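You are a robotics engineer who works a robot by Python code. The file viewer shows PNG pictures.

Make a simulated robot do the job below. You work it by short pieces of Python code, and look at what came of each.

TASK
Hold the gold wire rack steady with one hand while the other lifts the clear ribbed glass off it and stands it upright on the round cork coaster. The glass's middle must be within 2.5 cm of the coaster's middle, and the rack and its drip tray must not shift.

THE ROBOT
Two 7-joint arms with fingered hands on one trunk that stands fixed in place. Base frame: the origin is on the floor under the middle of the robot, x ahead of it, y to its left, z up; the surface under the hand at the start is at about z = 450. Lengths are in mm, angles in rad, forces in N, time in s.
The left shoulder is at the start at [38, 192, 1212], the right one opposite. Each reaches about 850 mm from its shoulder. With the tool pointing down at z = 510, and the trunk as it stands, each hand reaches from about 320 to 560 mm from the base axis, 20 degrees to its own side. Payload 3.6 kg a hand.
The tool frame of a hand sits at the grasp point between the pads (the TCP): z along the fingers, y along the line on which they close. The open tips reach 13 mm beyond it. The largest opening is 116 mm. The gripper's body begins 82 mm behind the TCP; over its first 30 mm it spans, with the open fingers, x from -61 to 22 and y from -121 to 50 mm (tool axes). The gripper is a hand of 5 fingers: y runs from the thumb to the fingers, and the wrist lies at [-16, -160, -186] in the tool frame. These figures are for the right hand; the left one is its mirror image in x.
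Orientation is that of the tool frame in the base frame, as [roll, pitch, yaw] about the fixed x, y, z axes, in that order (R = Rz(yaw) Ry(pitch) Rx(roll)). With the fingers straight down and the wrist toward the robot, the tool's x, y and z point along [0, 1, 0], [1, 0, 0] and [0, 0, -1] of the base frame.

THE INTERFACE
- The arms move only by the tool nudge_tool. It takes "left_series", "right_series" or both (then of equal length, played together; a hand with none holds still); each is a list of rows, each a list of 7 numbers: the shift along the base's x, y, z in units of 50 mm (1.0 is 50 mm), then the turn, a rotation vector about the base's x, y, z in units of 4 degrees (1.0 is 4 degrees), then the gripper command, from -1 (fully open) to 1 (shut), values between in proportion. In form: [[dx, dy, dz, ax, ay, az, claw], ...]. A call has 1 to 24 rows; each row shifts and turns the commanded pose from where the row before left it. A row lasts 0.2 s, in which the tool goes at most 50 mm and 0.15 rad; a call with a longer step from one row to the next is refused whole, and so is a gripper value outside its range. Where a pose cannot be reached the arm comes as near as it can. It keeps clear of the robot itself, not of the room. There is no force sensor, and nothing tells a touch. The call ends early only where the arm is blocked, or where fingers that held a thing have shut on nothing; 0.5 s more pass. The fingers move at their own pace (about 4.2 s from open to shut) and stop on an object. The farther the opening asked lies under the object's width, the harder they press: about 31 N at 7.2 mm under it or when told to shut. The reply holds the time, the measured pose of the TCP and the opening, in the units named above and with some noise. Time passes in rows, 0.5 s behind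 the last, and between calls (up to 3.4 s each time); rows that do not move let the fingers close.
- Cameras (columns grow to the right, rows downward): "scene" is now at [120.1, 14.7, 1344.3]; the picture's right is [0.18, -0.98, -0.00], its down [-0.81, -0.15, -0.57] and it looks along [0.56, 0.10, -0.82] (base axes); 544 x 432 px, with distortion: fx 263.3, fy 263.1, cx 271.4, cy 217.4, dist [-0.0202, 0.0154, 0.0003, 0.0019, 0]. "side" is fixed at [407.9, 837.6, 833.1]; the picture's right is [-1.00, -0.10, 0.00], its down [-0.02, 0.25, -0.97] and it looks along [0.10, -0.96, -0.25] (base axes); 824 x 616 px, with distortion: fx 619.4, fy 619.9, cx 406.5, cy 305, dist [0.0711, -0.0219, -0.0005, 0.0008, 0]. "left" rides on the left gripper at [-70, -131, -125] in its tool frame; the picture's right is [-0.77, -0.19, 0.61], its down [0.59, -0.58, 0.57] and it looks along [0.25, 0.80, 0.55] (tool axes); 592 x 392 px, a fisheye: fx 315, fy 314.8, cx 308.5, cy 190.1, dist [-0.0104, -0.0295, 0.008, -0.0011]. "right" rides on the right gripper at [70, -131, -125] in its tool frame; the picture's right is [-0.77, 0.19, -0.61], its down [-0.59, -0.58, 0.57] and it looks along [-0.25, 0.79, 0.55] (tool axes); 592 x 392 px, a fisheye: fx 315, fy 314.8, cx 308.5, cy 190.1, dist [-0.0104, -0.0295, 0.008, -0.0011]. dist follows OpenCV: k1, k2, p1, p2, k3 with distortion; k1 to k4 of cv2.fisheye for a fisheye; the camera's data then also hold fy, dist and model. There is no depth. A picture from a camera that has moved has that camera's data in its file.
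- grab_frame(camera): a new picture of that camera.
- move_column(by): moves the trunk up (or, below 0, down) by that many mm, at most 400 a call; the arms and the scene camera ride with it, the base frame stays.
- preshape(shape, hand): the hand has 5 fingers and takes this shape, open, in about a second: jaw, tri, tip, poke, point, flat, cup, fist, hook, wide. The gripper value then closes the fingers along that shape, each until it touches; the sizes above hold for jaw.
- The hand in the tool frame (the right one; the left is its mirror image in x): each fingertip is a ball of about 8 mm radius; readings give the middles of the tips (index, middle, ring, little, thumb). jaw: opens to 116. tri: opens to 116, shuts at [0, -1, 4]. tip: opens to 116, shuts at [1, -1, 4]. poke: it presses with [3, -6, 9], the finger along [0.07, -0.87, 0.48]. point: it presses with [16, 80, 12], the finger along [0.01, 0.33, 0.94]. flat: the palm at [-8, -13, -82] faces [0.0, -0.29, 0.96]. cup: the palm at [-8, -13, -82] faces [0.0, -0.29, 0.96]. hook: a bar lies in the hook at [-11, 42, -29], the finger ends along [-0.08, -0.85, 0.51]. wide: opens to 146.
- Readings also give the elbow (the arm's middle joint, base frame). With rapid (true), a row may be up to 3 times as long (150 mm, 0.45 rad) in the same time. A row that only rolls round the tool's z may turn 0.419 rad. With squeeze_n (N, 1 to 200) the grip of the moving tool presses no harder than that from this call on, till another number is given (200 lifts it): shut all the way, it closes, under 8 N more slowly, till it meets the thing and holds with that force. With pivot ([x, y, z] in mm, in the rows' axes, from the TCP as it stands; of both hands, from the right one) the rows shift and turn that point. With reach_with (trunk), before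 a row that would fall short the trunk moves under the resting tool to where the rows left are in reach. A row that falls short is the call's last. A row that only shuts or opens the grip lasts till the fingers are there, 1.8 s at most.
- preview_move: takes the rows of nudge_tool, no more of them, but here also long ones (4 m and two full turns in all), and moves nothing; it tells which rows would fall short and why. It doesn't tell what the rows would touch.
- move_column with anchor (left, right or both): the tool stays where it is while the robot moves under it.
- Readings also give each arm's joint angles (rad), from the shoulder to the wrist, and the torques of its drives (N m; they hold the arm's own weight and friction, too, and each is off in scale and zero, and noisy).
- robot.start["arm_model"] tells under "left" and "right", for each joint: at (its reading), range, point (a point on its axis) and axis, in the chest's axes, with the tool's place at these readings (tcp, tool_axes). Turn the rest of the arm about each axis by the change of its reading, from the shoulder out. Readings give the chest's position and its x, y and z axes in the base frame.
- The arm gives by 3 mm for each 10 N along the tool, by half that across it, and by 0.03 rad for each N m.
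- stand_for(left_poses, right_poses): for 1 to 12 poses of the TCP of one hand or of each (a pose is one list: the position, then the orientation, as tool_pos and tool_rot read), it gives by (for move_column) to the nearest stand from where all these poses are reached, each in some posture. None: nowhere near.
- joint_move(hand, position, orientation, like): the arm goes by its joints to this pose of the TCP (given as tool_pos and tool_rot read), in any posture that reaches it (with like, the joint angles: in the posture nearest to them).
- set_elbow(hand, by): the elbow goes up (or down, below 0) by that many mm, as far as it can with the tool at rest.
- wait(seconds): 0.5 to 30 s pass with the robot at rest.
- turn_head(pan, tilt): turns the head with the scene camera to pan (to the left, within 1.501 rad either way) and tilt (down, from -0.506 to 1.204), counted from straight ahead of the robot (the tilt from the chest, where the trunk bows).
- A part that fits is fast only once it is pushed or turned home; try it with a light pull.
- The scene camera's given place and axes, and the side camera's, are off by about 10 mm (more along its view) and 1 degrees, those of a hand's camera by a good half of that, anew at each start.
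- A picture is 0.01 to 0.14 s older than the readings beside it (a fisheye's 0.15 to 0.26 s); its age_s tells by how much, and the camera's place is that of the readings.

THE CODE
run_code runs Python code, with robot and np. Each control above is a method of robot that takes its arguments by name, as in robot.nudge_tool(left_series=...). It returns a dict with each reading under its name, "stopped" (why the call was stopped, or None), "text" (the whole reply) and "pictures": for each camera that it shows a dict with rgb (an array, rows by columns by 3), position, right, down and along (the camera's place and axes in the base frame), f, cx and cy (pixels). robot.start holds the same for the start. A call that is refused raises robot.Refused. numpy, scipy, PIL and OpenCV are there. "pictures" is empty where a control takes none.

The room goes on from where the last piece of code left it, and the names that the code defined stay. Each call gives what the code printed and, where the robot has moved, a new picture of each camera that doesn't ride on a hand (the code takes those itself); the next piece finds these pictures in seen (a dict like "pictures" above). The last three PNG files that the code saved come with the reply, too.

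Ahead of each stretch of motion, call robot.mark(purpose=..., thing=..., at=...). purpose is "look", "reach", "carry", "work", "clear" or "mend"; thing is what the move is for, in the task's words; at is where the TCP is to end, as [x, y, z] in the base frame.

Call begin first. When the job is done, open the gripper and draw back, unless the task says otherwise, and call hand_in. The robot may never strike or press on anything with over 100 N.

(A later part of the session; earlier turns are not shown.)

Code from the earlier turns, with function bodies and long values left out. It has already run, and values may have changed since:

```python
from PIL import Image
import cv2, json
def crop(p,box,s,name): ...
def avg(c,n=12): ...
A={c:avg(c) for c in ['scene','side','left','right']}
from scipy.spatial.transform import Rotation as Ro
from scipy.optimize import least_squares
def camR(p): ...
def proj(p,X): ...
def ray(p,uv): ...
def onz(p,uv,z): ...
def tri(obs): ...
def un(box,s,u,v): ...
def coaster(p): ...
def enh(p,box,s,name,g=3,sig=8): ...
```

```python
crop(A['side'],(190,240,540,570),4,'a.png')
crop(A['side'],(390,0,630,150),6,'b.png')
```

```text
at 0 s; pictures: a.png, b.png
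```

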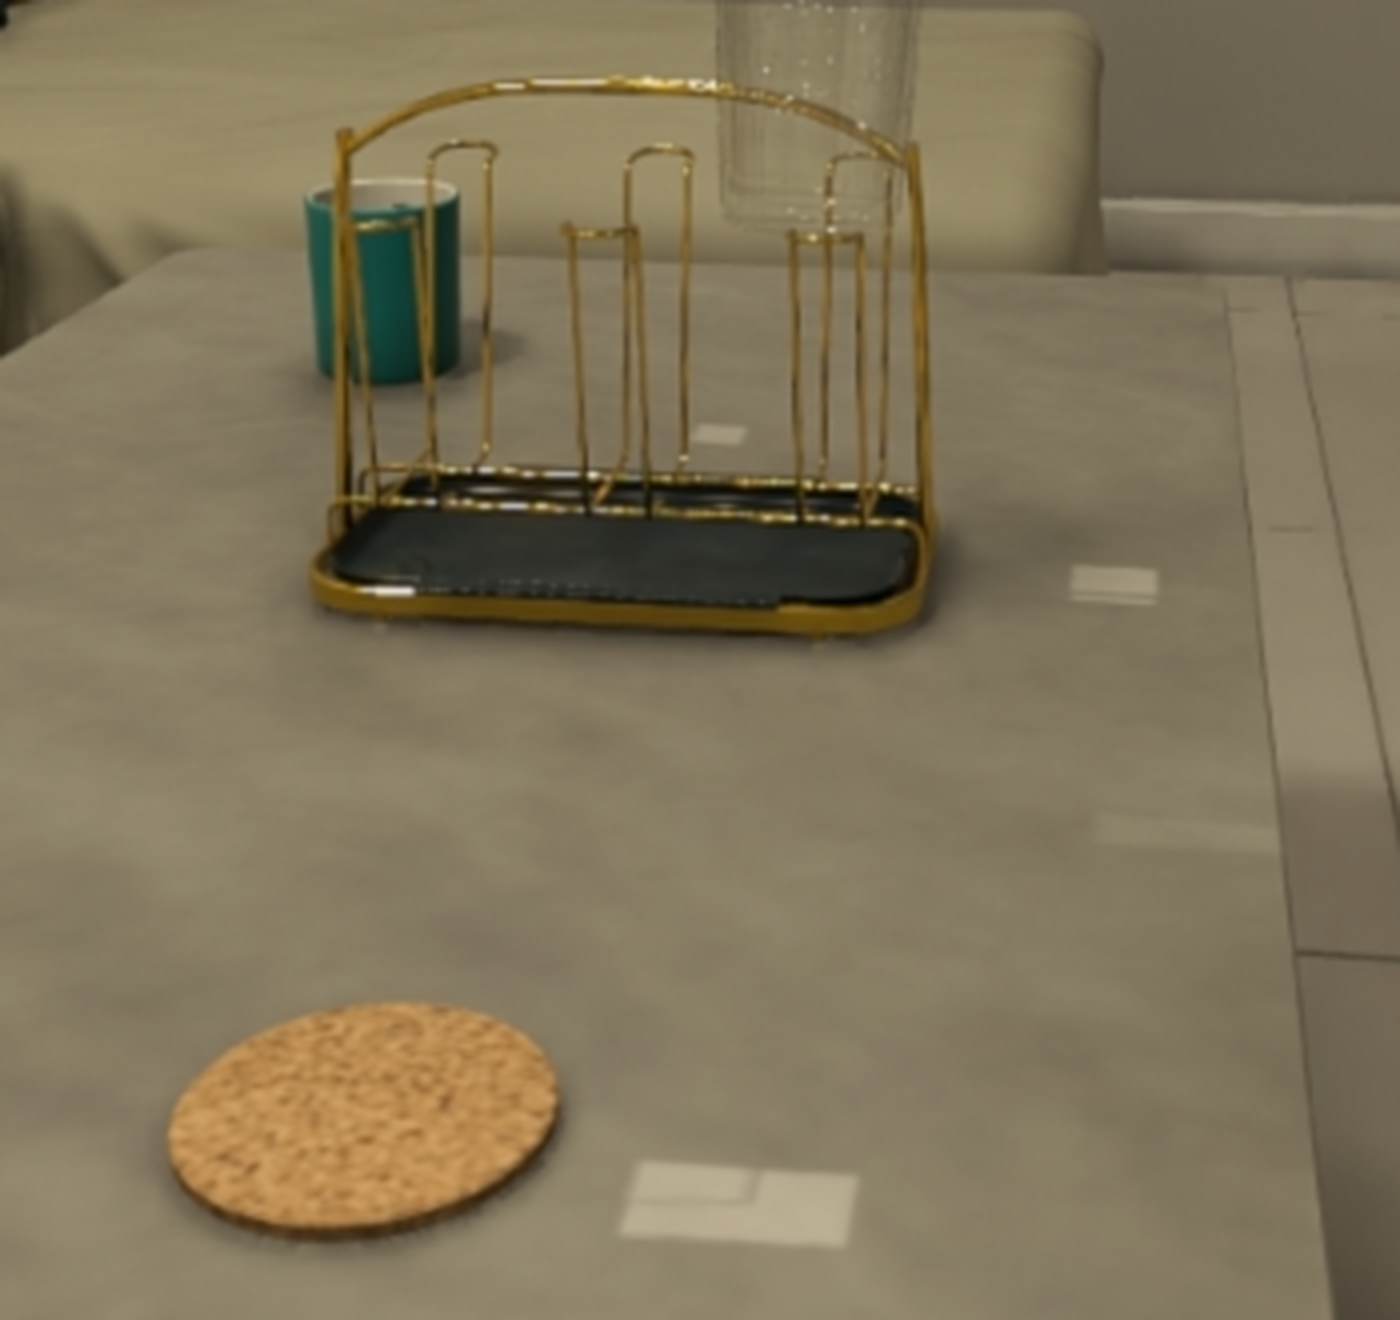

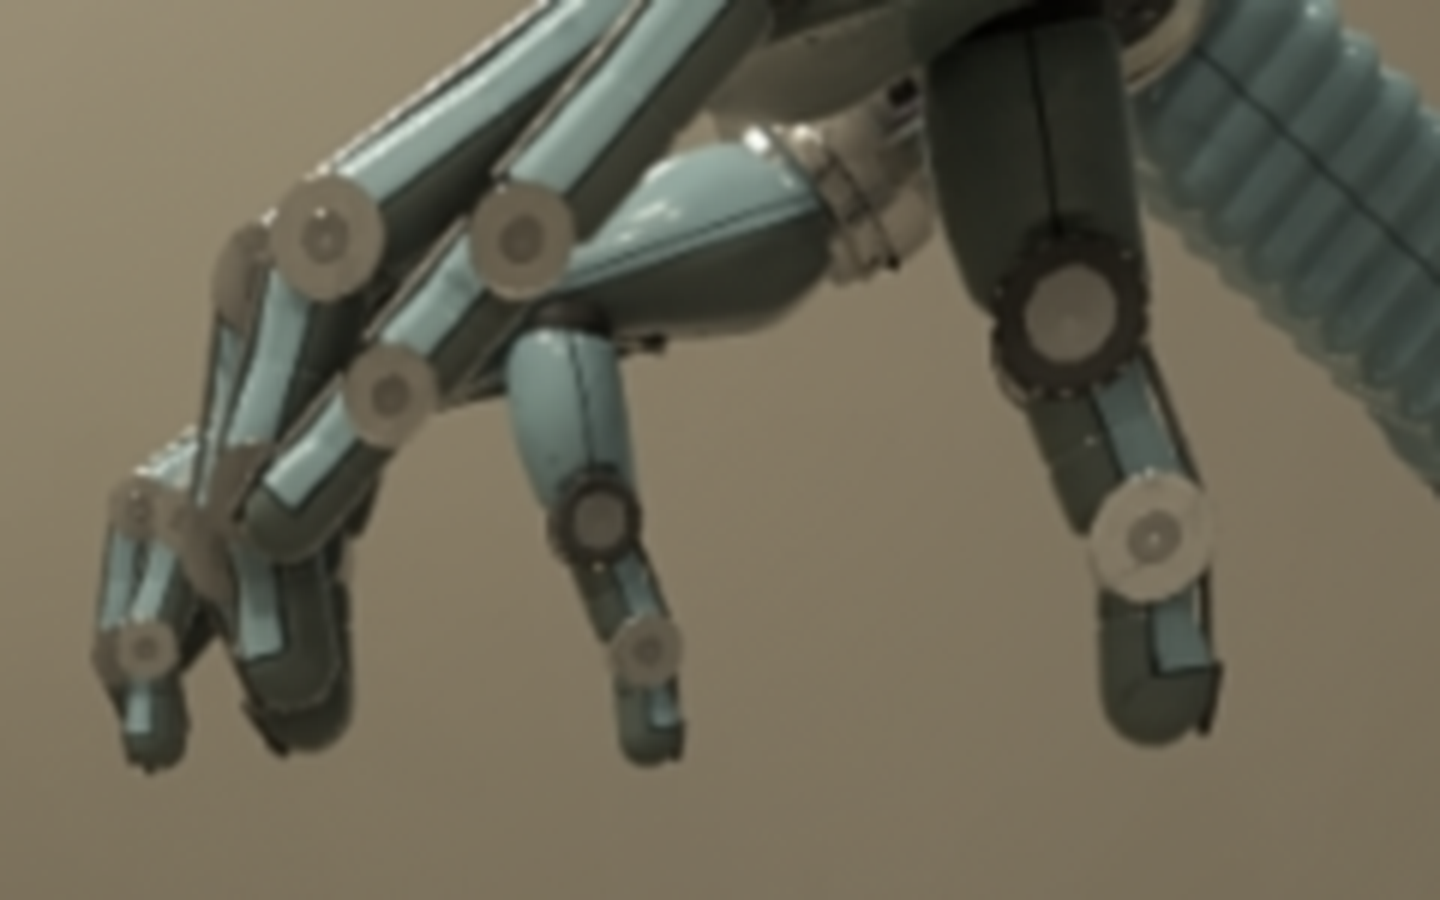

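```python
S=robot.start
def Rof(rpy): return Ro.from_euler('xyz',rpy).as_matrix()
def tips(r,h): return np.array(r[h+'_tool_pos'])+np.array(r[h+'_fingertips'])@Rof(r[h+'_tool_rot']).T
sc=lambda u,v:('scene',un((120,140),4,u,v)); lf=lambda u,v:('left',un((250,0),3.5,u,v)); rt=lambda u,v:('right',un((0,0),3.5,u,v)); sd=lambda u,v:('side',un((190,240),4,u,v))
sc2=lambda u,v:('scene',un((295,195),11,u,v)); lf2=lambda u,v:('left',un((455,45),7,u,v)); rt2=lambda u,v:('right',un((85,140),6,u,v)); sd2=lambda u,v:('side',un((250,205),5,u,v))
sd3=lambda u,v:('side',un((390,0),6,u,v))
pts={
'A_fl':([sc(341,472),lf(477,1108),sd(619,1235)],.5,1),
'A_fr':([sc(369,476),lf(523,1082),sd(640,1160)],.5,1),
'A_nr':([sc(355,533),lf(560,1165),sd(859,1175)],.5,1),
'A_nl':([sc(323,528),lf(515,1190),sd(845,1247)],.5,1),
'B_fl':([sc(789,657),rt(356,1155),sd(1070,600)],.5,1),
'B_fr':([sc(835,663),rt(420,1198),sd(1072,566)],.5,1),
'B_nr':([sc(831,707),rt(389,1254),sd(1158,570)],.5,1),
'B_nl':([sc(785,698),rt(322,1205),sd(1158,604)],.5,1),
'C':([sc(1012,503),lf(1167,397),rt(806,1085),sd(720,434)],.4,1),
'Tfl':([sc(205,74),rt(217,80)],1.2,1),
'Tfr':([sc(1298,229),lf(1020,57),sd(185,250)],1.5,1),
'coaster':([sc(401,409),lf(488,971),rt(69,495),sd(365,1110)],.6,0),
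'mug':([lf(1016,130),sd(383,194)],.7,0),
'postF':([sd2(131,338),sc2(452,88),lf2(185,167),rt2(785,160)],.5,0),
'postN':([sd2(840,357),rt2(372,740),lf2(810,510),sc2(425,735)],1.5,0),
'postNb':([lf2(845,1010),rt2(235,995),sc2(315,1010)],1,0),
'pLF':([sc2(220,178),lf2(110,392),rt2(535,125),sd2(185,455)],1,0),
'pLM':([sc2(200,405),lf2(305,520),rt2(372,300),sd2(450,465)],1,0),
'pLN':([sc2(175,660),lf2(555,695),rt2(180,525),sd2(733,470)],1,0),
'pRF':([sc2(650,232),lf2(415,145),rt2(895,392),sd2(280,368)],1,0),
'pRM':([sc2(650,470),lf2(628,245),rt2(780,597),sd2(525,372)],1,0),
'pRN':([sc2(655,738),lf2(865,385),rt2(645,855),sd2(775,380)],1,0),
}
TL=tips(S,'left');TR=tips(S,'right')
fixed=[(TL[4],sd3(1152,697),1.2),(TR[4],sd3(648,738),1),(TL[3],sd3(285,518),1.5),(TR[0],sd3(158,740),1),(TL[1],sd3(305,705),1.5),
(TL[0],lf(178,640),2.5),(TL[1],lf(120,690),2.5),(TR[0],rt(1093,638),2.5),(TR[1],rt(1152,688),2.5),(TL[4],lf(305,1225),5),(TR[4],rt(965,1222),5),
(TL[0],sc(339,305),1),(TL[1],sc(309,302),1),(TL[4],sc(237,520),1.5)]
cams=['scene','side','left','right']
def adj(p,v):
    q=dict(p); Rm=Ro.from_rotvec(v[3:]).as_matrix(); q['position']=p['position']+v[:3]
    for k in ['right','down','along']: q[k]=Rm@p[k]
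    return q
names=list(pts)
X0=np.array([tri([(A[c],uv) for c,uv in pts[n][0]])[0] for n in names])
def res(x):
    C={c:adj(A[c],x[6*i:6*i+6]) for i,c in enumerate(cams)}; zt=x[24]; X=x[25:].reshape(-1,3); r=[]
    for i,c in enumerate(cams):
        k=1 if i<2 else .55
        r+=list(x[6*i:6*i+3]/(10*k))+list(x[6*i+3:6*i+6]/(.0175*k))
    r.append((zt-450)/4)
    for n,Xn in zip(names,X):
        o,s,t=pts[n]
        for c,uv in o: r+=list((proj(C[c],Xn)[0]-uv)/s)
        if t: r.append((Xn[2]-zt)/.5)
    for Xn,(c,uv),s in fixed: r+=list((proj(C[c],Xn)[0]-uv)/s)
    return np.array(r)
sol=least_squares(res,np.r_[np.zeros(24),450,X0.ravel()],x_scale='jac',loss='soft_l1')
x=sol.x; C={c:adj(A[c],x[6*i:6*i+6]) for i,c in enumerate(cams)}; L=dict(zip(names,x[25:].reshape(-1,3)))
np.set_printoptions(suppress=True,precision=2,linewidth=160)
for i,c in enumerate(cams): print(c,x[6*i:6*i+3],np.degrees(x[6*i+3:6*i+6]))
print('table',x[24],sol.cost)
for n in names: print(n,L[n],[np.round(proj(C[c],L[n])[0]-uv,1).tolist() for c,uv in pts[n][0]])
for Xn,(c,uv),s in fixed: print(c,proj(C[c],Xn)[0]-uv)
camx=x.copy()
```

```text
scene [ 9.05 -6.94  3.49] [-1.11 -0.27 -0.63]
side [-5.05  4.3  -1.35] [-0.34  0.33  0.89]
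left [-2.    0.67 -1.83] [ 0.12 -0.13 -0.08]
right [-3.58 -2.59  2.63] [-0.   -0.19 -0.03]
table 448.6075000750817 19.030289138038917
A_fl [522.79 313.38 448.54] [[-0.2, 0.1], [0.1, 0.4], [-0.2, -0.2]]
A_fr [523.47 283.47 448.72] [[0.5, 0.2], [-0.2, -0.2], [0.1, 0.2]]
A_nr [466.75 282.63 448.63] [[-0.4, 0.0], [0.1, -0.1], [0.0, 0.0]]
A_nl [466.83 311.22 448.46] [[0.1, -0.1], [-0.1, 0.1], [0.0, -0.1]]
B_fl [ 426.06 -115.81  448.46] [[0.2, -0.0], [0.0, -0.4], [0.3, -0.2]]
B_fr [ 426.8  -153.31  448.6 ] [[-0.2, 0.2], [0.2, -0.2], [0.1, -0.0]]
B_nr [ 390.87 -152.6   448.68] [[0.0, -0.1], [-0.1, 0.2], [-0.1, 0.1]]
B_nl [ 391.23 -113.98  448.75] [[-0.1, -0.0], [-0.1, 0.5], [-0.3, 0.2]]
C [ 606.01 -310.02  448.63] [[0.1, 0.0], [0.1, 0.1], [-0.0, -0.1], [-0.1, -0.0]]
Tfl [1008.8   647.4   448.61] [[-0.1, 0.1], [0.2, 0.0]]
Tfr [1007.56 -642.47  448.57] [[-0.5, -0.2], [-0.9, -0.6], [0.7, -0.7]]
coaster [598.66 274.97 452.02] [[0.3, -0.3], [-0.5, -0.4], [0.1, 0.0], [0.3, 0.2]]
mug [ 800.08 -398.92  543.82] [[-0.2, -0.2], [0.1, 0.2]]
postF [ 727.65 -128.08  632.65] [[0.5, 0.3], [-0.0, -0.1], [-0.2, 0.1], [0.5, -0.3]]
postN [ 495.41 -129.83  633.8 ] [[-0.3, -0.2], [-0.3, 0.5], [-1.2, -0.2], [0.4, 1.3]]
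postNb [ 485.84 -128.92  460.37] [[-0.1, -0.2], [0.1, 0.1], [-0.6, 0.1]]
pLF [693.73 -61.36 611.91] [[0.2, 0.1], [1.2, 0.2], [-1.1, 0.3], [-1.9, -0.9]]
pLM [609.56 -62.04 610.93] [[0.2, -0.2], [1.6, 0.5], [-0.4, -0.0], [-1.0, -0.6]]
pLN [521.48 -62.83 611.41] [[0.3, 0.1], [0.4, 0.0], [-0.3, -0.1], [-0.4, -0.1]]
pRF [ 697.91 -194.23  610.69] [[-0.5, 0.2], [-0.0, -0.1], [0.1, 0.2], [-0.1, -0.1]]
pRM [ 610.72 -194.73  611.63] [[-0.2, -0.2], [-0.1, -0.0], [0.1, 0.1], [0.1, 0.0]]
pRN [ 523.82 -195.83  610.71] [[-0.2, -0.5], [0.4, -0.7], [-0.3, 0.1], [-0.1, 0.3]]
side [ 1.07 -0.09]
side [ 0.5  -0.24]
side [ 0.29 -0.36]
side [-0.55 -0.22]
side [-1.28  0.75]
left [2.6  0.39]
left [-0.05  1.62]
right [-0.65  1.54]
right [0.24 0.6 ]
left [-2.54 -3.96]
right [ 3.22 -6.1 ]
scene [0.52 0.33]
scene [-0.5  -0.28]
scene [ 0.06 -0.51]
at 0 s; pictures: none, as the robot has not moved
```

```python
sil={'side':[un((350,215),11,*q) for q in [(210,200),(211,400),(218,650),(225,850),(783,220),(767,420),(747,640),(720,860),(400,130),(520,135),(650,155),(300,905),(650,918)]],
'left':[un((500,55),10,*q) for q in [(150,280),(163,720),(640,300),(612,520),(570,800),(540,900),(300,130),(600,225)]],
'right':[un((95,160),10,*q) for q in [(130,495),(265,355),(400,215),(530,148),(680,165),(850,350),(900,620),(800,765),(600,850),(450,910),(330,930),(220,900),(110,780),(82,620)]],
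'scene':[un((295,195),11,*q) for q in [(135,570),(290,400),(320,745),(530,610),(240,760),(370,370)]]}
def circ(c,a,r,n=72):
    a=a/np.linalg.norm(a); u=np.cross(a,[1,0,0]); u/=np.linalg.norm(u); v=np.cross(a,u); t=np.linspace(0,2*np.pi,n,endpoint=False)
    return c+r*(np.outer(np.cos(t),u)+np.outer(np.sin(t),v))
def gl(g):
    a=np.array([g[3],g[4],1.]);a/=np.linalg.norm(a)
    return circ(g[:3],a,g[5]),circ(g[:3]+a*g[7],a,g[6]),a
from scipy.spatial import ConvexHull
def sd_hull(uv,q):
    h=ConvexHull(uv); return (np.array(q)@h.equations[:,:2].T+h.equations[:,2]).max(1)
def rg(g):
    b,t,a=gl(g); return np.concatenate([sd_hull(proj(C[c],np.vstack([b,t])),sil[c]) for c in sil])
sg=least_squares(rg,[530,-75,620,.2,-.3,35,38,95],x_scale=[1,1,1,.01,.01,1,1,1],loss='soft_l1',f_scale=.7); g=sg.x
b,t,ga=gl(g); print(g,ga,np.degrees(np.arccos(ga[2])),'top',g[:3]+ga*g[7]); print(rg(g))
from PIL import ImageDraw
def over(p,box,s,curves,name=None):
    im=Image.fromarray(p['rgb']).crop(box); im=im.resize((int(im.width*s),int(im.height*s)),Image.LANCZOS); d=ImageDraw.Draw(im)
    for cv_,col in curves:
        for u,v in (proj(p,cv_)+.5-np.array(box[:2]))*s: d.ellipse((u-1.2,v-1.2,u+1.2,v+1.2),fill=col)
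    if name: im.save(name)
    return im
def mosaic(ims,name,n=2):
    w=max(i.width for i in ims);h=max(i.height for i in ims); M=Image.new('RGB',(w*n,h*((len(ims)+n-1)//n)))
    for k,i in enumerate(ims): M.paste(i,(w*(k%n),h*(k//n)))
    M.save(name)
# handle arch in plane y=-129
hp=[un((250,205),5,*q) for q in [(145,355),(200,322),(260,297),(330,284),(400,279),(480,278),(560,282),(640,293),(700,308),(770,340),(825,372)]]
d=ray(C['side'],hp); H=C['side']['position']+d*((-129-C['side']['position'][1])/d[:,1])[:,None]; print(H)
cu=[(b,'red'),(t,'lime'),(H,'blue')]
mosaic([over(C['side'],(340,210,450,320),6,cu),over(C['left'],(485,55,592,165),6,cu),over(C['right'],(95,155,205,265),6,cu),over(C['scene'],(295,210,361,276),10,cu)],'a.png')
for c in C:
    k=coaster(C[c])[0]; W=onz(C[c],k[:,0,:],453.5); print(c,cv2.fitEllipse(W[:,:2].astype(np.float32)))
```

```text
[528.54 -74.8  612.82  -0.    -0.34  34.31  40.05  98.04] [-0.   -0.32  0.95] 18.79784775435756 top [ 528.21 -106.39  705.64]
[ 0.64  0.71  0.26 -0.22 -0.27  0.18  0.45  0.08  0.68  0.43 -0.07  0.52  0.28 -1.63 -0.33 -0.03  0.37  0.25 -0.45 -0.03 -0.46  0.53  0.43  0.33 -0.22  0.5
 -0.68 -0.09 -0.85  0.08  1.02 -0.3  -0.58 -0.56 -0.46 -0.58 -0.75  1.06  0.91  0.13 -0.86]
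[[ 724.32 -129.    627.37]
 [ 705.34 -129.    638.95]
 [ 684.95 -129.    647.82]
 [ 661.53 -129.    652.77]
 [ 638.33 -129.    655.06]
 [ 611.98 -129.    656.11]
 [ 585.79 -129.    655.52]
 [ 559.74 -129.    652.65]
 [ 540.26 -129.    648.31]
 [ 517.56 -129.    638.51]
 [ 499.7  -129.    628.57]]
scene ((597.5580444335938, 275.2781982421875), (95.109619140625, 95.76665496826172), 134.88282775878906)
side ((598.5972900390625, 275.4575500488281), (99.13187408447266, 99.52289581298828), 137.5882568359375)
left ((597.6163940429688, 274.82861328125), (97.4606704711914, 97.52079772949219), 72.33915710449219)
right ((597.830810546875, 276.90155029296875), (95.76294708251953, 99.09519958496094), 53.94014358520508)
at 0 s; pictures: a.png
```

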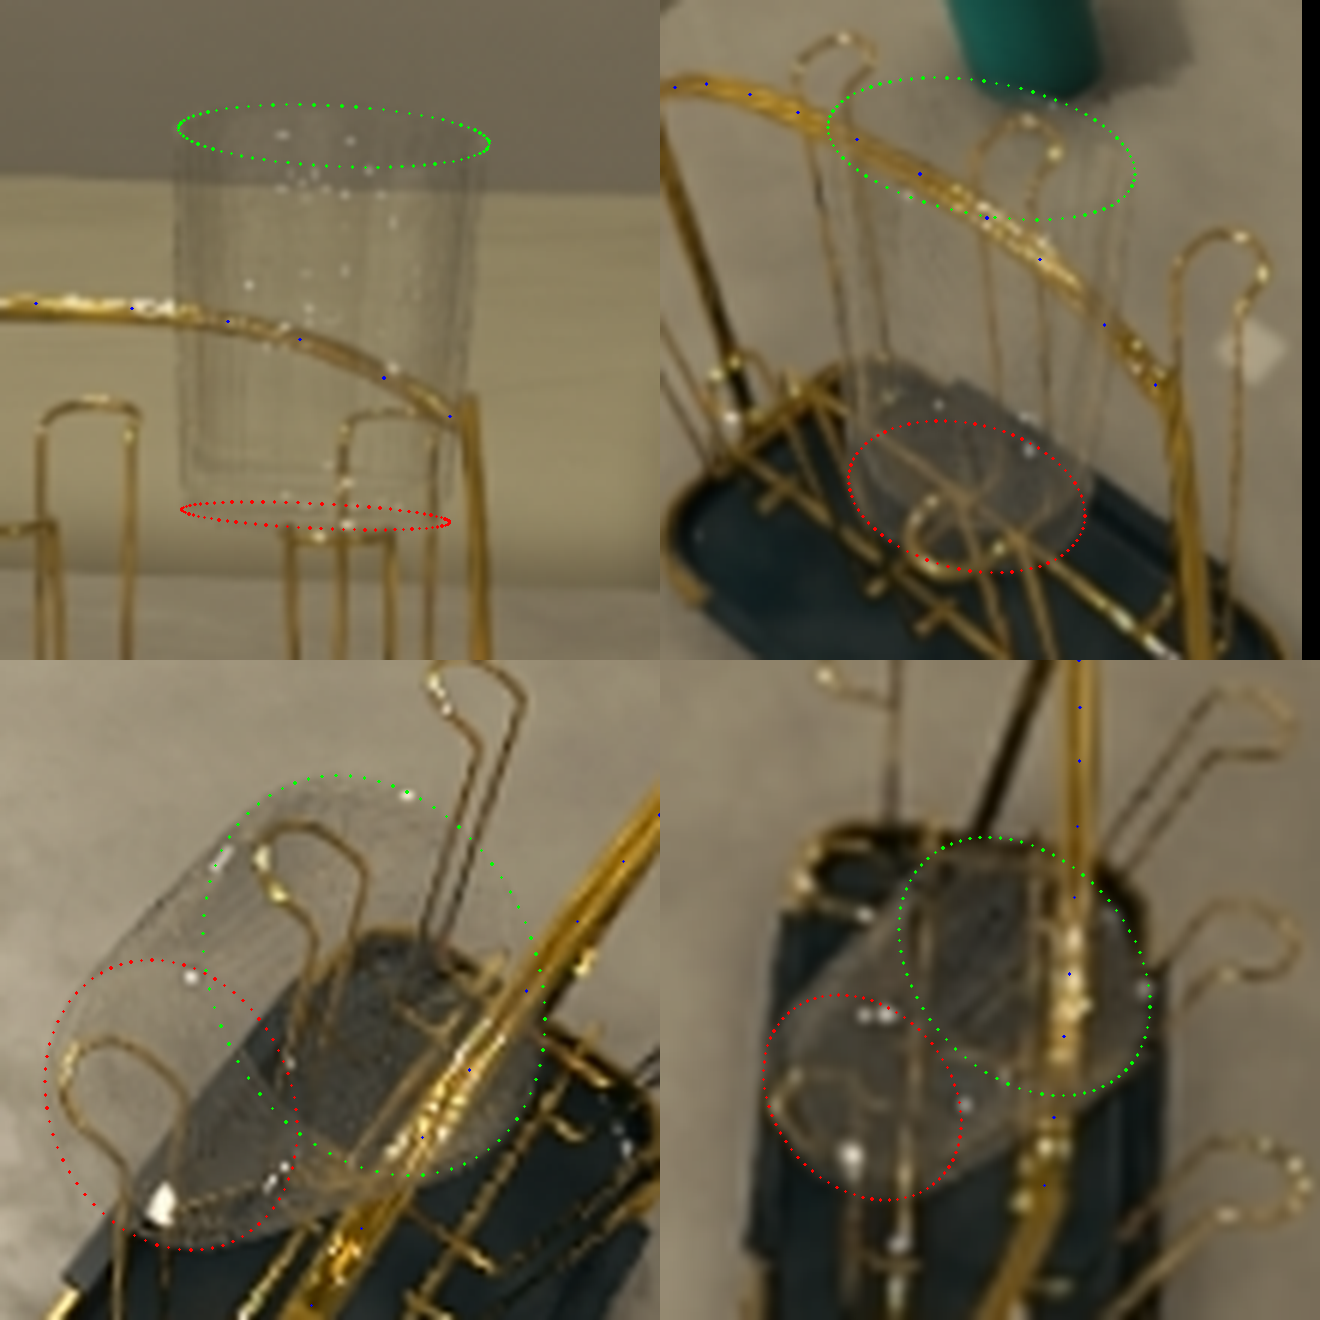

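```python
R0=np.array([[0,1,0],[1,0,0],[0,0,-1.]]).T
def rx(d): return Ro.from_euler('x',d,degrees=True).as_matrix()
def ry(d): return Ro.from_euler('y',d,degrees=True).as_matrix()
def rz(d): return Ro.from_euler('z',d,degrees=True).as_matrix()
def pose(p,R): return [float(v) for v in list(p)+list(Ro.from_matrix(R).as_euler('xyz'))]
def sf(**k):
    try: return robot.stand_for(**k)['text']
    except Exception as e: return 'ERR '+str(e)
for xx in [630,650,665]:
  for yaw,pit,rol in [(90,0,0),(90,0,20),(90,-10,0),(80,0,0)]:
    R=rx(rol)@ry(pit)@rz(yaw)@R0
    print(xx,yaw,pit,rol,np.array([xx,-129,657])+R@[-16,-160,-186],sf(right_poses=[pose([xx,-129,657],R),pose([xx,-129,720],R)]))
gp=g[:3]+68*ga
for phi in [0,19,40,55,70]:
    R=rx(-(phi-18.8))@R0
    for yaw in [0,30]:
        R2=rz(yaw)@rx(-phi)@R0
        print(phi,yaw,gp+R@[16,-160,-186],sf(left_poses=[pose(gp,R)]),sf(left_poses=[pose([598,275,522],R2)]))
```

```text
630 90 0 0 [ 646. -289.  843.] by: -400.0
630 90 0 20 [ 646.   -342.97  777.06] by: -400.0
630 90 -10 0 [ 613.46 -289.    842.95] by: -400.0
630 80 0 0 [ 617.97 -289.35  843.  ] by: -400.0
650 90 0 0 [ 666. -289.  843.] by: -400.0
650 90 0 20 [ 666.   -342.97  777.06] by: -400.0
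650 90 -10 0 [ 633.46 -289.    842.95] by: -400.0
650 80 0 0 [ 637.97 -289.35  843.  ] by: -400.0
665 90 0 0 [ 681. -289.  843.] by: -400.0
665 90 0 20 [ 681.   -342.97  777.06] by: -400.0
665 90 -10 0 [ 648.46 -289.    842.95] by: -400.0
665 80 0 0 [ 652.97 -289.35  843.  ] by: -400.0
0 0 [ 368.31 -141.5   858.43] by: -200.0 by: -200.0
0 30 [ 368.31 -141.5   858.43] by: -200.0 by: -200.0
19 0 [368.31 -80.06 863.14] by: -100.0 by: -300.0
19 30 [368.31 -80.06 863.14] by: -100.0 by: -200.0
40 0 [368.31 -14.53 844.82] by: -100.0 by: -300.0
40 30 [368.31 -14.53 844.82] by: -100.0 by: -200.0
55 0 [368.31  26.06 817.84] by: -100.0 by: -300.0
55 30 [368.31  26.06 817.84] by: -100.0 by: -300.0
70 0 [368.31  58.28 781.28] by: -100.0 by: -400.0
70 30 [368.31  58.28 781.28] by: -100.0 by: -300.0
at 0 s; pictures: scene, side
```

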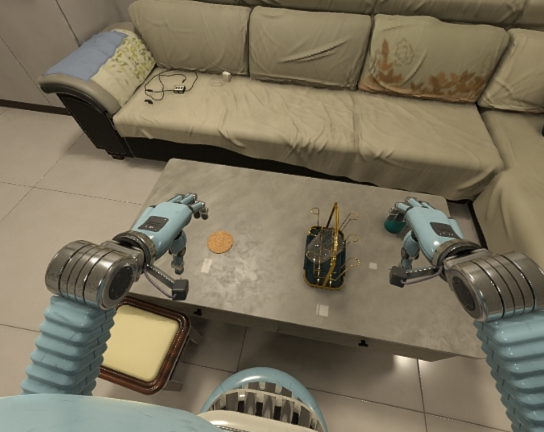

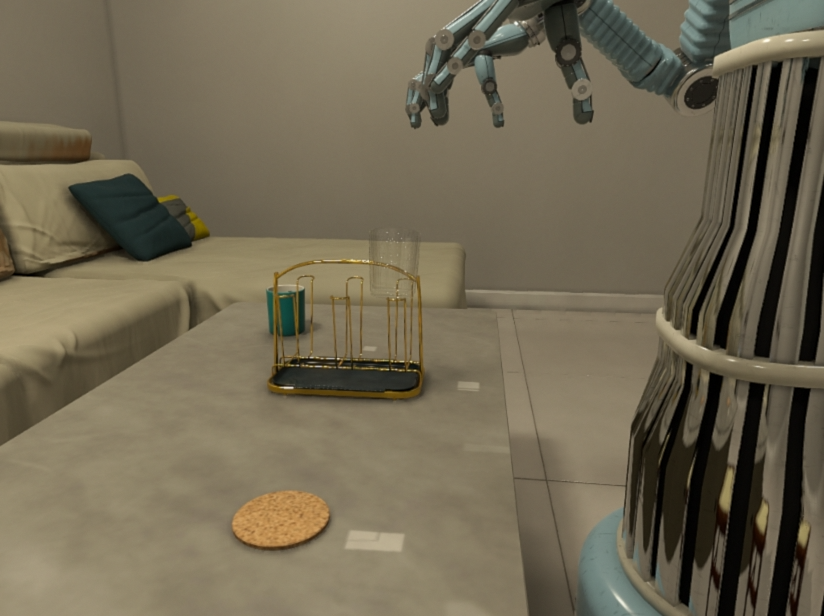

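```python
RR=rz(90)@R0
for zz in [560,657,760]:
  print(zz,[(xx,sf(right_poses=[pose([xx,-129,zz],RR)])) for xx in range(480,760,20)])
rp=[pose([650,-129,657],RR)]
for phi in [0,19,40,55,70,90]:
    R=rx(-(phi-18.8))@R0
    R2=rz(20)@rx(-phi)@R0
    print(phi,sf(left_poses=[pose(gp,R)],right_poses=rp),sf(left_poses=[pose(gp+[0,30,50],R)],right_poses=rp),sf(left_poses=[pose([598,275,522],R2)],right_poses=rp))
```

```text
560 [(480, 'by: -200.0'), (500, 'by: -300.0'), (520, 'by: -300.0'), (540, 'by: -300.0'), (560, 'by: -300.0'), (580, 'by: -400.0'), (600, 'by: -400.0'), (620, 'by: -400.0'), (640, 'by: -400.0'), (660, 'by: -400.0'), (680, 'by: -400.0'), (700, 'by: -400.0'), (720, 'by: -400.0'), (740, 'by: None')]
657 [(480, 'by: -200.0'), (500, 'by: -200.0'), (520, 'by: -200.0'), (540, 'by: -300.0'), (560, 'by: -300.0'), (580, 'by: -300.0'), (600, 'by: -400.0'), (620, 'by: -400.0'), (640, 'by: -400.0'), (660, 'by: -400.0'), (680, 'by: -400.0'), (700, 'by: -400.0'), (720, 'by: -400.0'), (740, 'by: None')]
760 [(480, 'by: -100.0'), (500, 'by: -200.0'), (520, 'by: -200.0'), (540, 'by: -200.0'), (560, 'by: -300.0'), (580, 'by: -300.0'), (600, 'by: -400.0'), (620, 'by: -400.0'), (640, 'by: -400.0'), (660, 'by: -400.0'), (680, 'by: -400.0'), (700, 'by: -400.0'), (720, 'by: None'), (740, 'by: None')]
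0 by: -400.0 by: -400.0 by: -400.0
19 by: -400.0 by: -400.0 by: -400.0
40 by: -400.0 by: -400.0 by: -400.0
55 by: -300.0 by: -300.0 by: -400.0
70 by: -300.0 by: -300.0 by: -400.0
solution.py:74: UserWarning: Gimbal lock detected. Setting third angle to zero since it is not possible to uniquely determine all angles.
90 by: -300.0 by: -300.0 by: -400.0
at 0 s; pictures: scene, side
```

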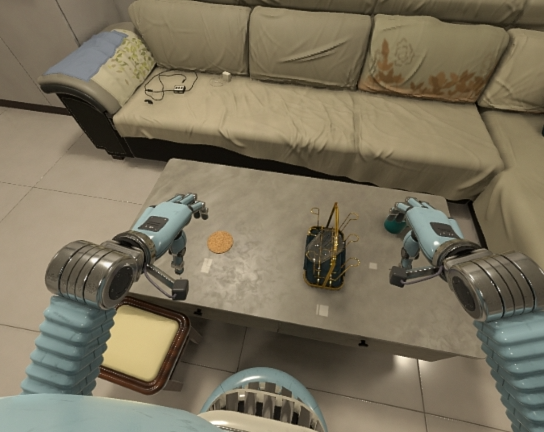

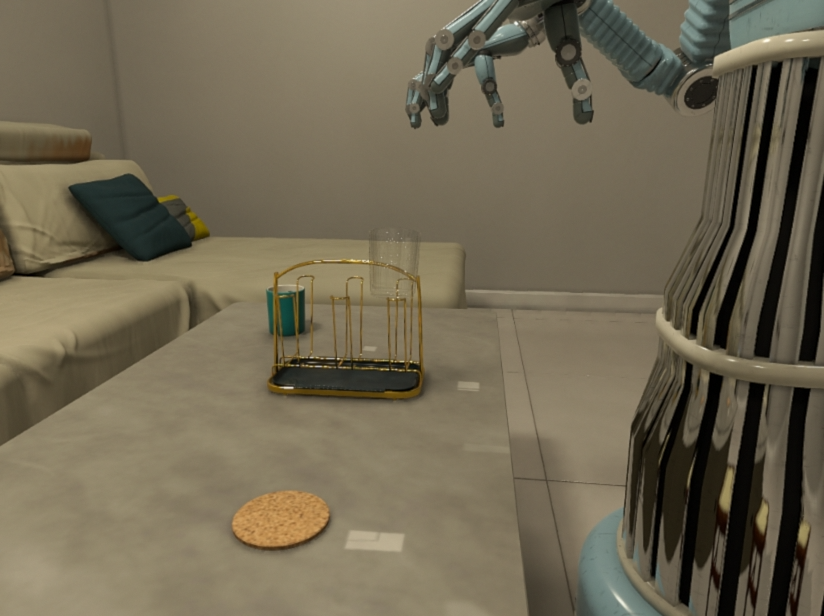

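```python
import time
def row(p0,Ra,p1,Rb,c): return [float(v) for v in list((np.array(p1)-p0)/50)+list(np.degrees(Ro.from_matrix(Rb@Ra.T).as_rotvec())/4)+[c]]
pr=np.array(S['right_tool_pos']);pl=np.array(S['left_tool_pos'])
print(robot.preview_move(right_series=[row(pr,R0,[650,-129,657],RR,-1)])['text'])
print(robot.preview_move(right_series=[row(pr,R0,[500,-200,830],RR,-1)])['text'])
print(robot.preview_move(left_series=[row(pl,R0,gp,rx(-36)@R0,-1)])['text'])
t0=time.time()
def byv(p,R,h='right'):
    r=robot.stand_for(**{h+'_poses':[pose(p,R)]}); return r['by']
def edge(y,z,lim):
    a,b=450,800
    for i in range(7):
        m=(a+b)/2; v=byv([m,y,z],RR)
        if v is not None and v>=lim: a=m
        else: b=m
    return a
for lim in [-200,-300,-400]:
    print(lim,[(z+186,edge(-129,z,lim)+16) for z in [450,560,657,760]],time.time()-t0)
```

```text
right hand would fall short: row 1 (row 1: the arm is stretched; short by 75.0 mm and 0.367 rad; the last pose is in reach with the trunk moved by -250.0 mm; with reach_with the robot looks for a place from which the rows are in reach)
right fingertips at the last pose, as now bent (base frame): [[641.0, -63.0, 653.0], [660.0, -63.0, 653.0], [678.0, -63.0, 658.0], [694.0, -63.0, 678.0], [650.0, -196.0, 654.0]]
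every row is in reach
right fingertips at the last pose, as now bent (base frame): [[491.0, -134.0, 826.0], [510.0, -134.0, 826.0], [528.0, -134.0, 831.0], [544.0, -134.0, 851.0], [500.0, -267.0, 827.0]]
every row is in reach
left fingertips at the last pose, as now bent (base frame): [[594.0, -108.0, 679.0], [594.0, -92.0, 668.0], [594.0, -75.0, 662.0], [594.0, -50.0, 668.0], [461.0, -100.0, 675.0]]
-200 [(636, 466), (746, 498.8125), (843, 545.296875), (946, 572.640625)] 2.0658321380615234
-300 [(636, 531.625), (746, 589.046875), (843, 610.921875), (946, 613.65625)] 4.083945035934448
-400 [(636, 720.296875), (746, 742.171875), (843, 742.171875), (946, 725.765625)] 5.921758651733398
at 0 s; pictures: scene, side
```

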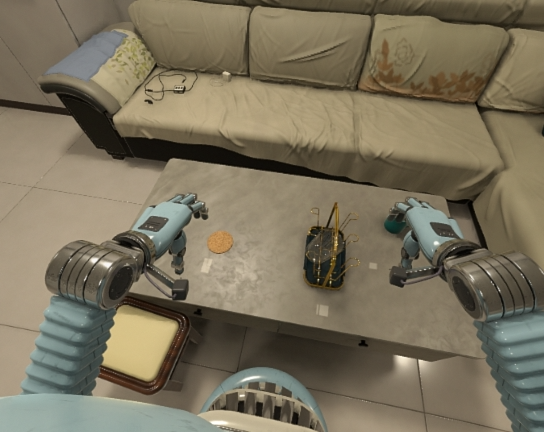

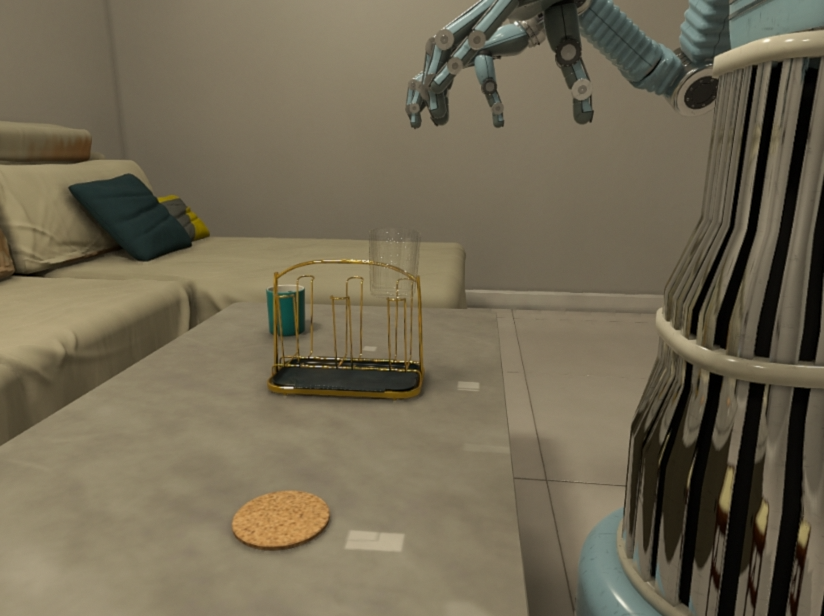

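```python
from scipy.spatial.transform import Slerp
def claw(w): return float(np.clip(1-2*w/116.,-1,1))
def ease(n,k=.3):
    t=(np.arange(n)+.5)/n; v=np.minimum(1,np.minimum(t,1-t)/k); return np.cumsum(v)/v.sum()
def bez(P_,s):
    P_=[np.array(p,float) for p in P_]
    while len(P_)>1: P_=[a*(1-s)+b*s for a,b in zip(P_[:-1],P_[1:])]
    return P_[0]
def path(ctrl,Ra,Rb,n,w0,w1,k=.3,rot=(0,1),wr=(0,1)):
    ss=np.linspace(0,1,400); Q=np.array([bez(ctrl,s) for s in ss]); al=np.r_[0,np.cumsum(np.linalg.norm(np.diff(Q,axis=0),axis=1)+1e-9)]; al/=al[-1]
    rv=Ro.from_matrix(Rb@Ra.T).as_rotvec(); out=[(Q[0],Ra,w0)]
    for s in ease(n,k):
        p=np.array([np.interp(s,al,Q[:,i]) for i in range(3)]); u=np.clip((s-rot[0])/(rot[1]-rot[0]),0,1); uw=np.clip((s-wr[0])/(wr[1]-wr[0]),0,1)
        out.append((p,Ro.from_rotvec(rv*u).as_matrix()@Ra,w0+(w1-w0)*uw))
    return out
def rows(pa):
    r=[row(a[0],a[1],b[0],b[1],claw(b[2])) for a,b in zip(pa[:-1],pa[1:])]; m=np.array(r)
    print('rows',len(r),'max step',np.linalg.norm(m[:,:3],axis=1).max()*50,np.radians(np.linalg.norm(m[:,3:6],axis=1).max()*4))
    return r
def state(n=6):
    rs=[robot.grab_frame(camera='scene') for i in range(n)]
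    return rs
r=robot.grab_frame(camera='scene'); print(r.keys())
RL=rx(-36)@R0
preL=gp-170*RL[:,2]; preR=np.array([530,-195,825.])
ls=rows(path([pl,preL],R0,RL,15,116,116,k=.25)); rs=rows(path([pr,preR],R0,RR,15,116,60,k=.25))
print(preL); print(robot.preview_move(left_series=ls,right_series=rs)['text'])
```

```text
dict_keys(['stopped', 'text', 'taken', 'pictures'])
rows 15 max step 23.567124606772715 0.0557679169276295
rows 15 max step 9.11384613924768 0.13941979231907384
[528.31   3.22 814.73]
every row is in reach
left fingertips at the last pose, as now bent (base frame): [[594.0, -8.0, 817.0], [594.0, 8.0, 806.0], [594.0, 25.0, 799.0], [594.0, 50.0, 806.0], [461.0, 0.0, 812.0]]
right fingertips at the last pose, as now bent (base frame): [[521.0, -129.0, 820.0], [540.0, -129.0, 820.0], [558.0, -129.0, 825.0], [574.0, -128.0, 845.0], [530.0, -262.0, 821.0]]
at 0 s; pictures: scene, side
```

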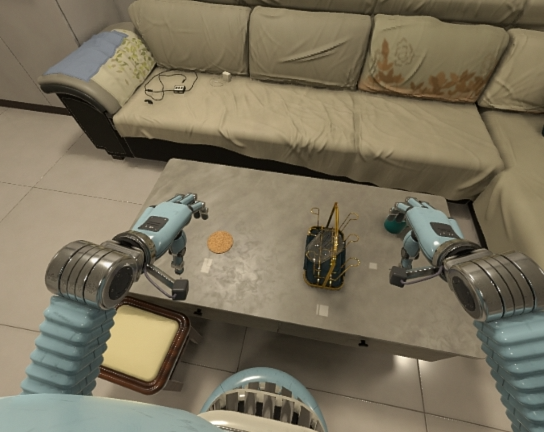

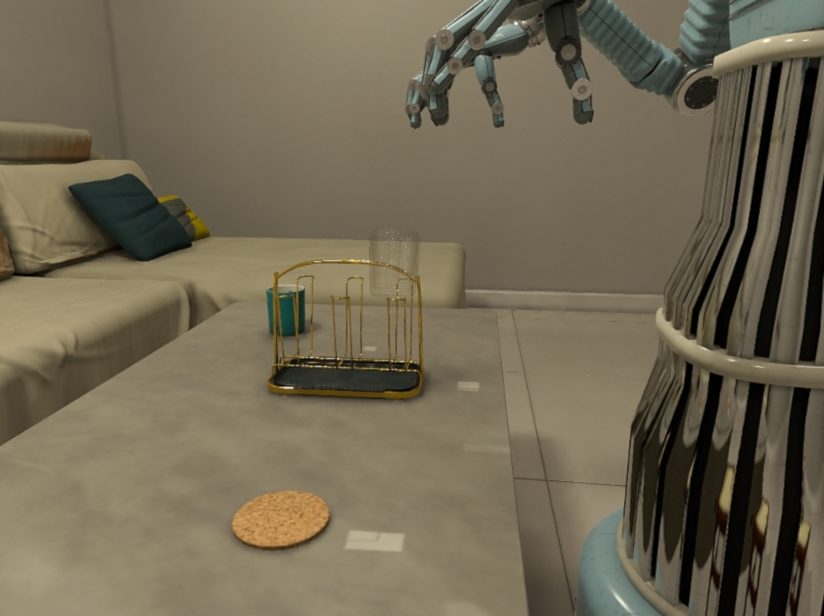

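```python
robot.mark(purpose='reach',thing='gold wire rack',at=[655,-129,652])
r1=robot.nudge_tool(left_series=ls,right_series=rs); print(r1['text'])
B={c:avg(c,8) for c in cams}
Image.fromarray(np.vstack([B['left']['rgb'],B['right']['rgb']])).resize((1184,1568),Image.LANCZOS).save('c.png')
```

```text
time_s: 3.5
left_tool_pos: [527.7, 2.5, 815.8]
left_tool_rot: [3.139, 0.631, 1.565]
left_grip_width: 115.9
left_shape: jaw
left_fingertips: [[-9.6, 65.6, 4.8], [10.8, 66.0, 5.4], [28.2, 65.7, 0.0], [44.1, 66.0, -20.1], [0.2, -67.4, 3.8]]
left_joint angles: [0.19, 0.223, -0.36, 1.819, 0.281, -0.831, 0.745]
left_joint torques: [10.44, -0.13, 3.42, 11.43, -0.05, 1.25, -0.02]
left_elbow: [108.7, 250.4, 907.7]
right_tool_pos: [530.0, -194.1, 824.5]
right_tool_rot: [3.139, 0.001, 3.141]
right_grip_width: 60.5
right_shape: jaw
right_fingertips: [[8.3, 37.7, 3.9], [-9.9, 38.0, 5.4], [-26.4, 39.5, -1.0], [-42.9, 41.8, -17.5], [-0.4, -39.4, 4.7]]
right_joint angles: [0.74, 0.726, -0.426, 0.998, 1.723, -1.454, -1.548]
right_joint torques: [13.26, 9.84, 7.13, 5.1, 0.98, 0.11, 0.08]
right_elbow: [260.6, -359.3, 1046.5]
left joints allow a turn about the tool's z of: [0.524, -0.524]
right joints allow a turn about the tool's z of: [3.665, -0.349]
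trunk travel left (down, up): [-405.0, 357.0]
chest position: [22.8, 0.5, 1211.4]
chest axes: [[0.9971, 0.0001, -0.0764], [0.0, 1.0, 0.0001], [0.0764, -0.0001, 0.9971]]
head pan, tilt: [0.185, 0.962]
at 4 s; pictures: scene, side, c.png
```

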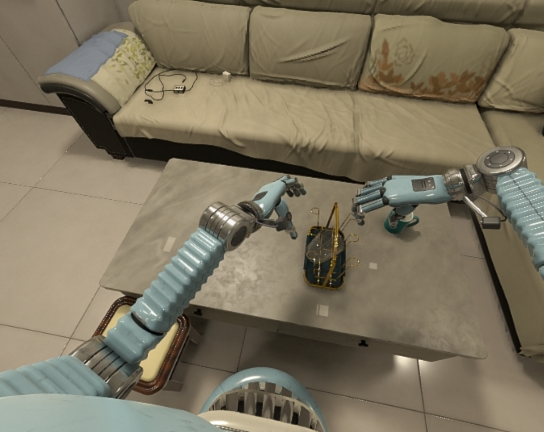

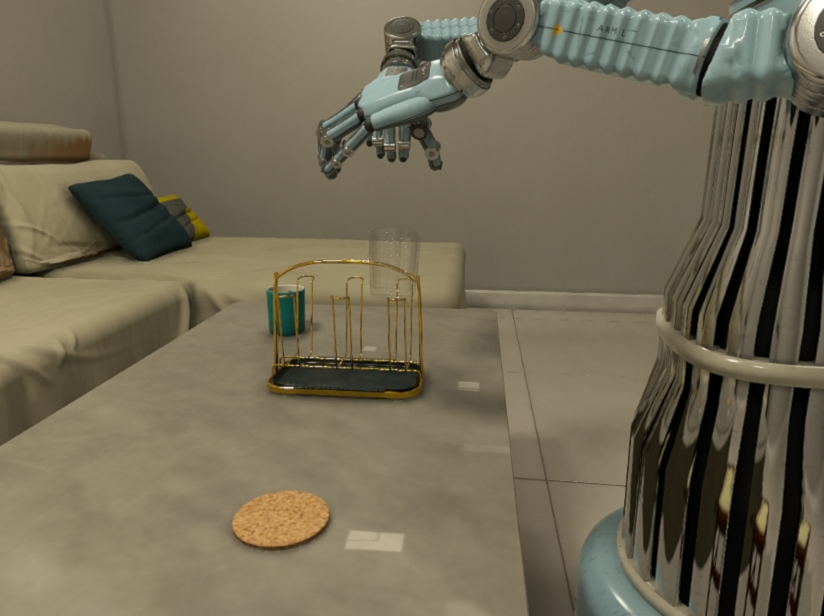

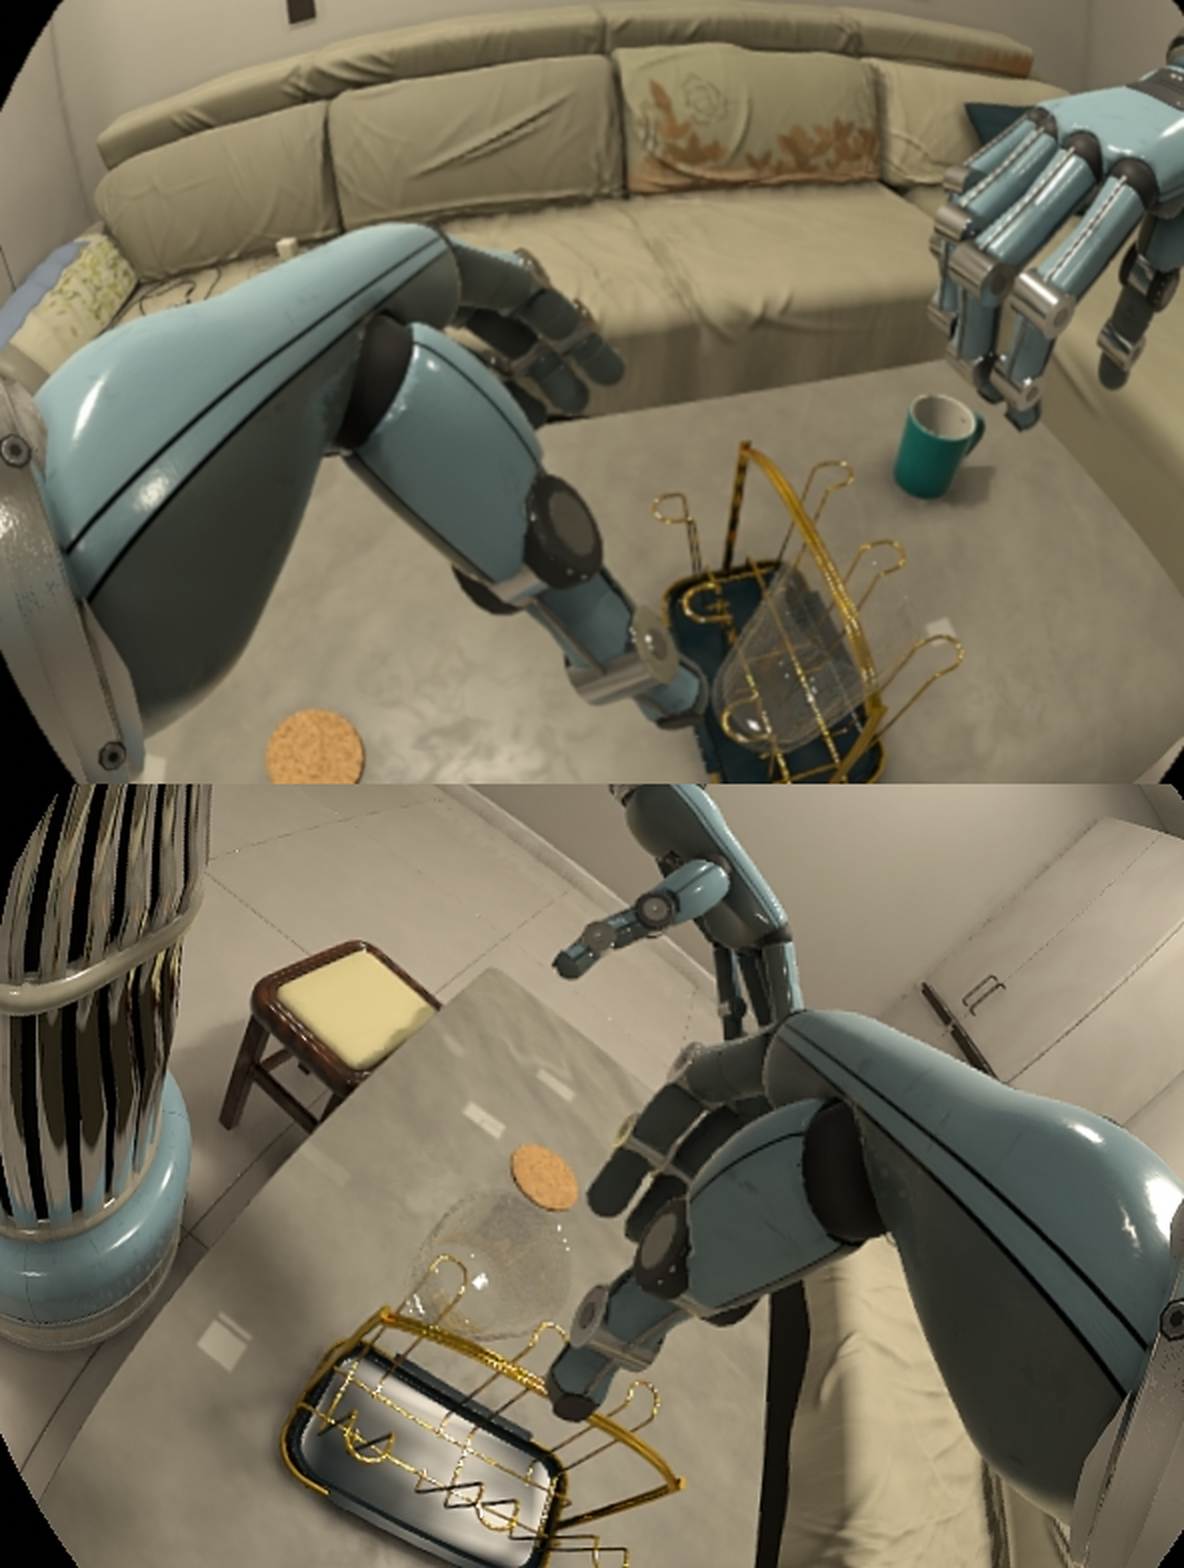

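```python
def corr(c,p,xv=None):
    xv=camx if xv is None else xv
    i=cams.index(c); v=xv[6*i:6*i+6]; T=camR(p).T@camR(A[c]); return adj(p,np.r_[T@v[:3],T@v[3:]])
CB={c:corr(c,B[c]) for c in cams}
LM=np.array(list(L.values())); tp=np.vstack([tips(r1,'left'),tips(r1,'right')])
cu=[(b,'red'),(t,'lime'),(H,'blue'),(LM,'magenta'),(tp,'yellow')]
over(CB['left'],(310,170,580,392),5,cu,'a.png'); over(CB['right'],(85,70,360,392),4.5,cu,'b.png'); over(CB['side'],(300,110,460,200),7,cu,'c.png')
```

```text
at 4 s; pictures: a.png, b.png, c.png
```

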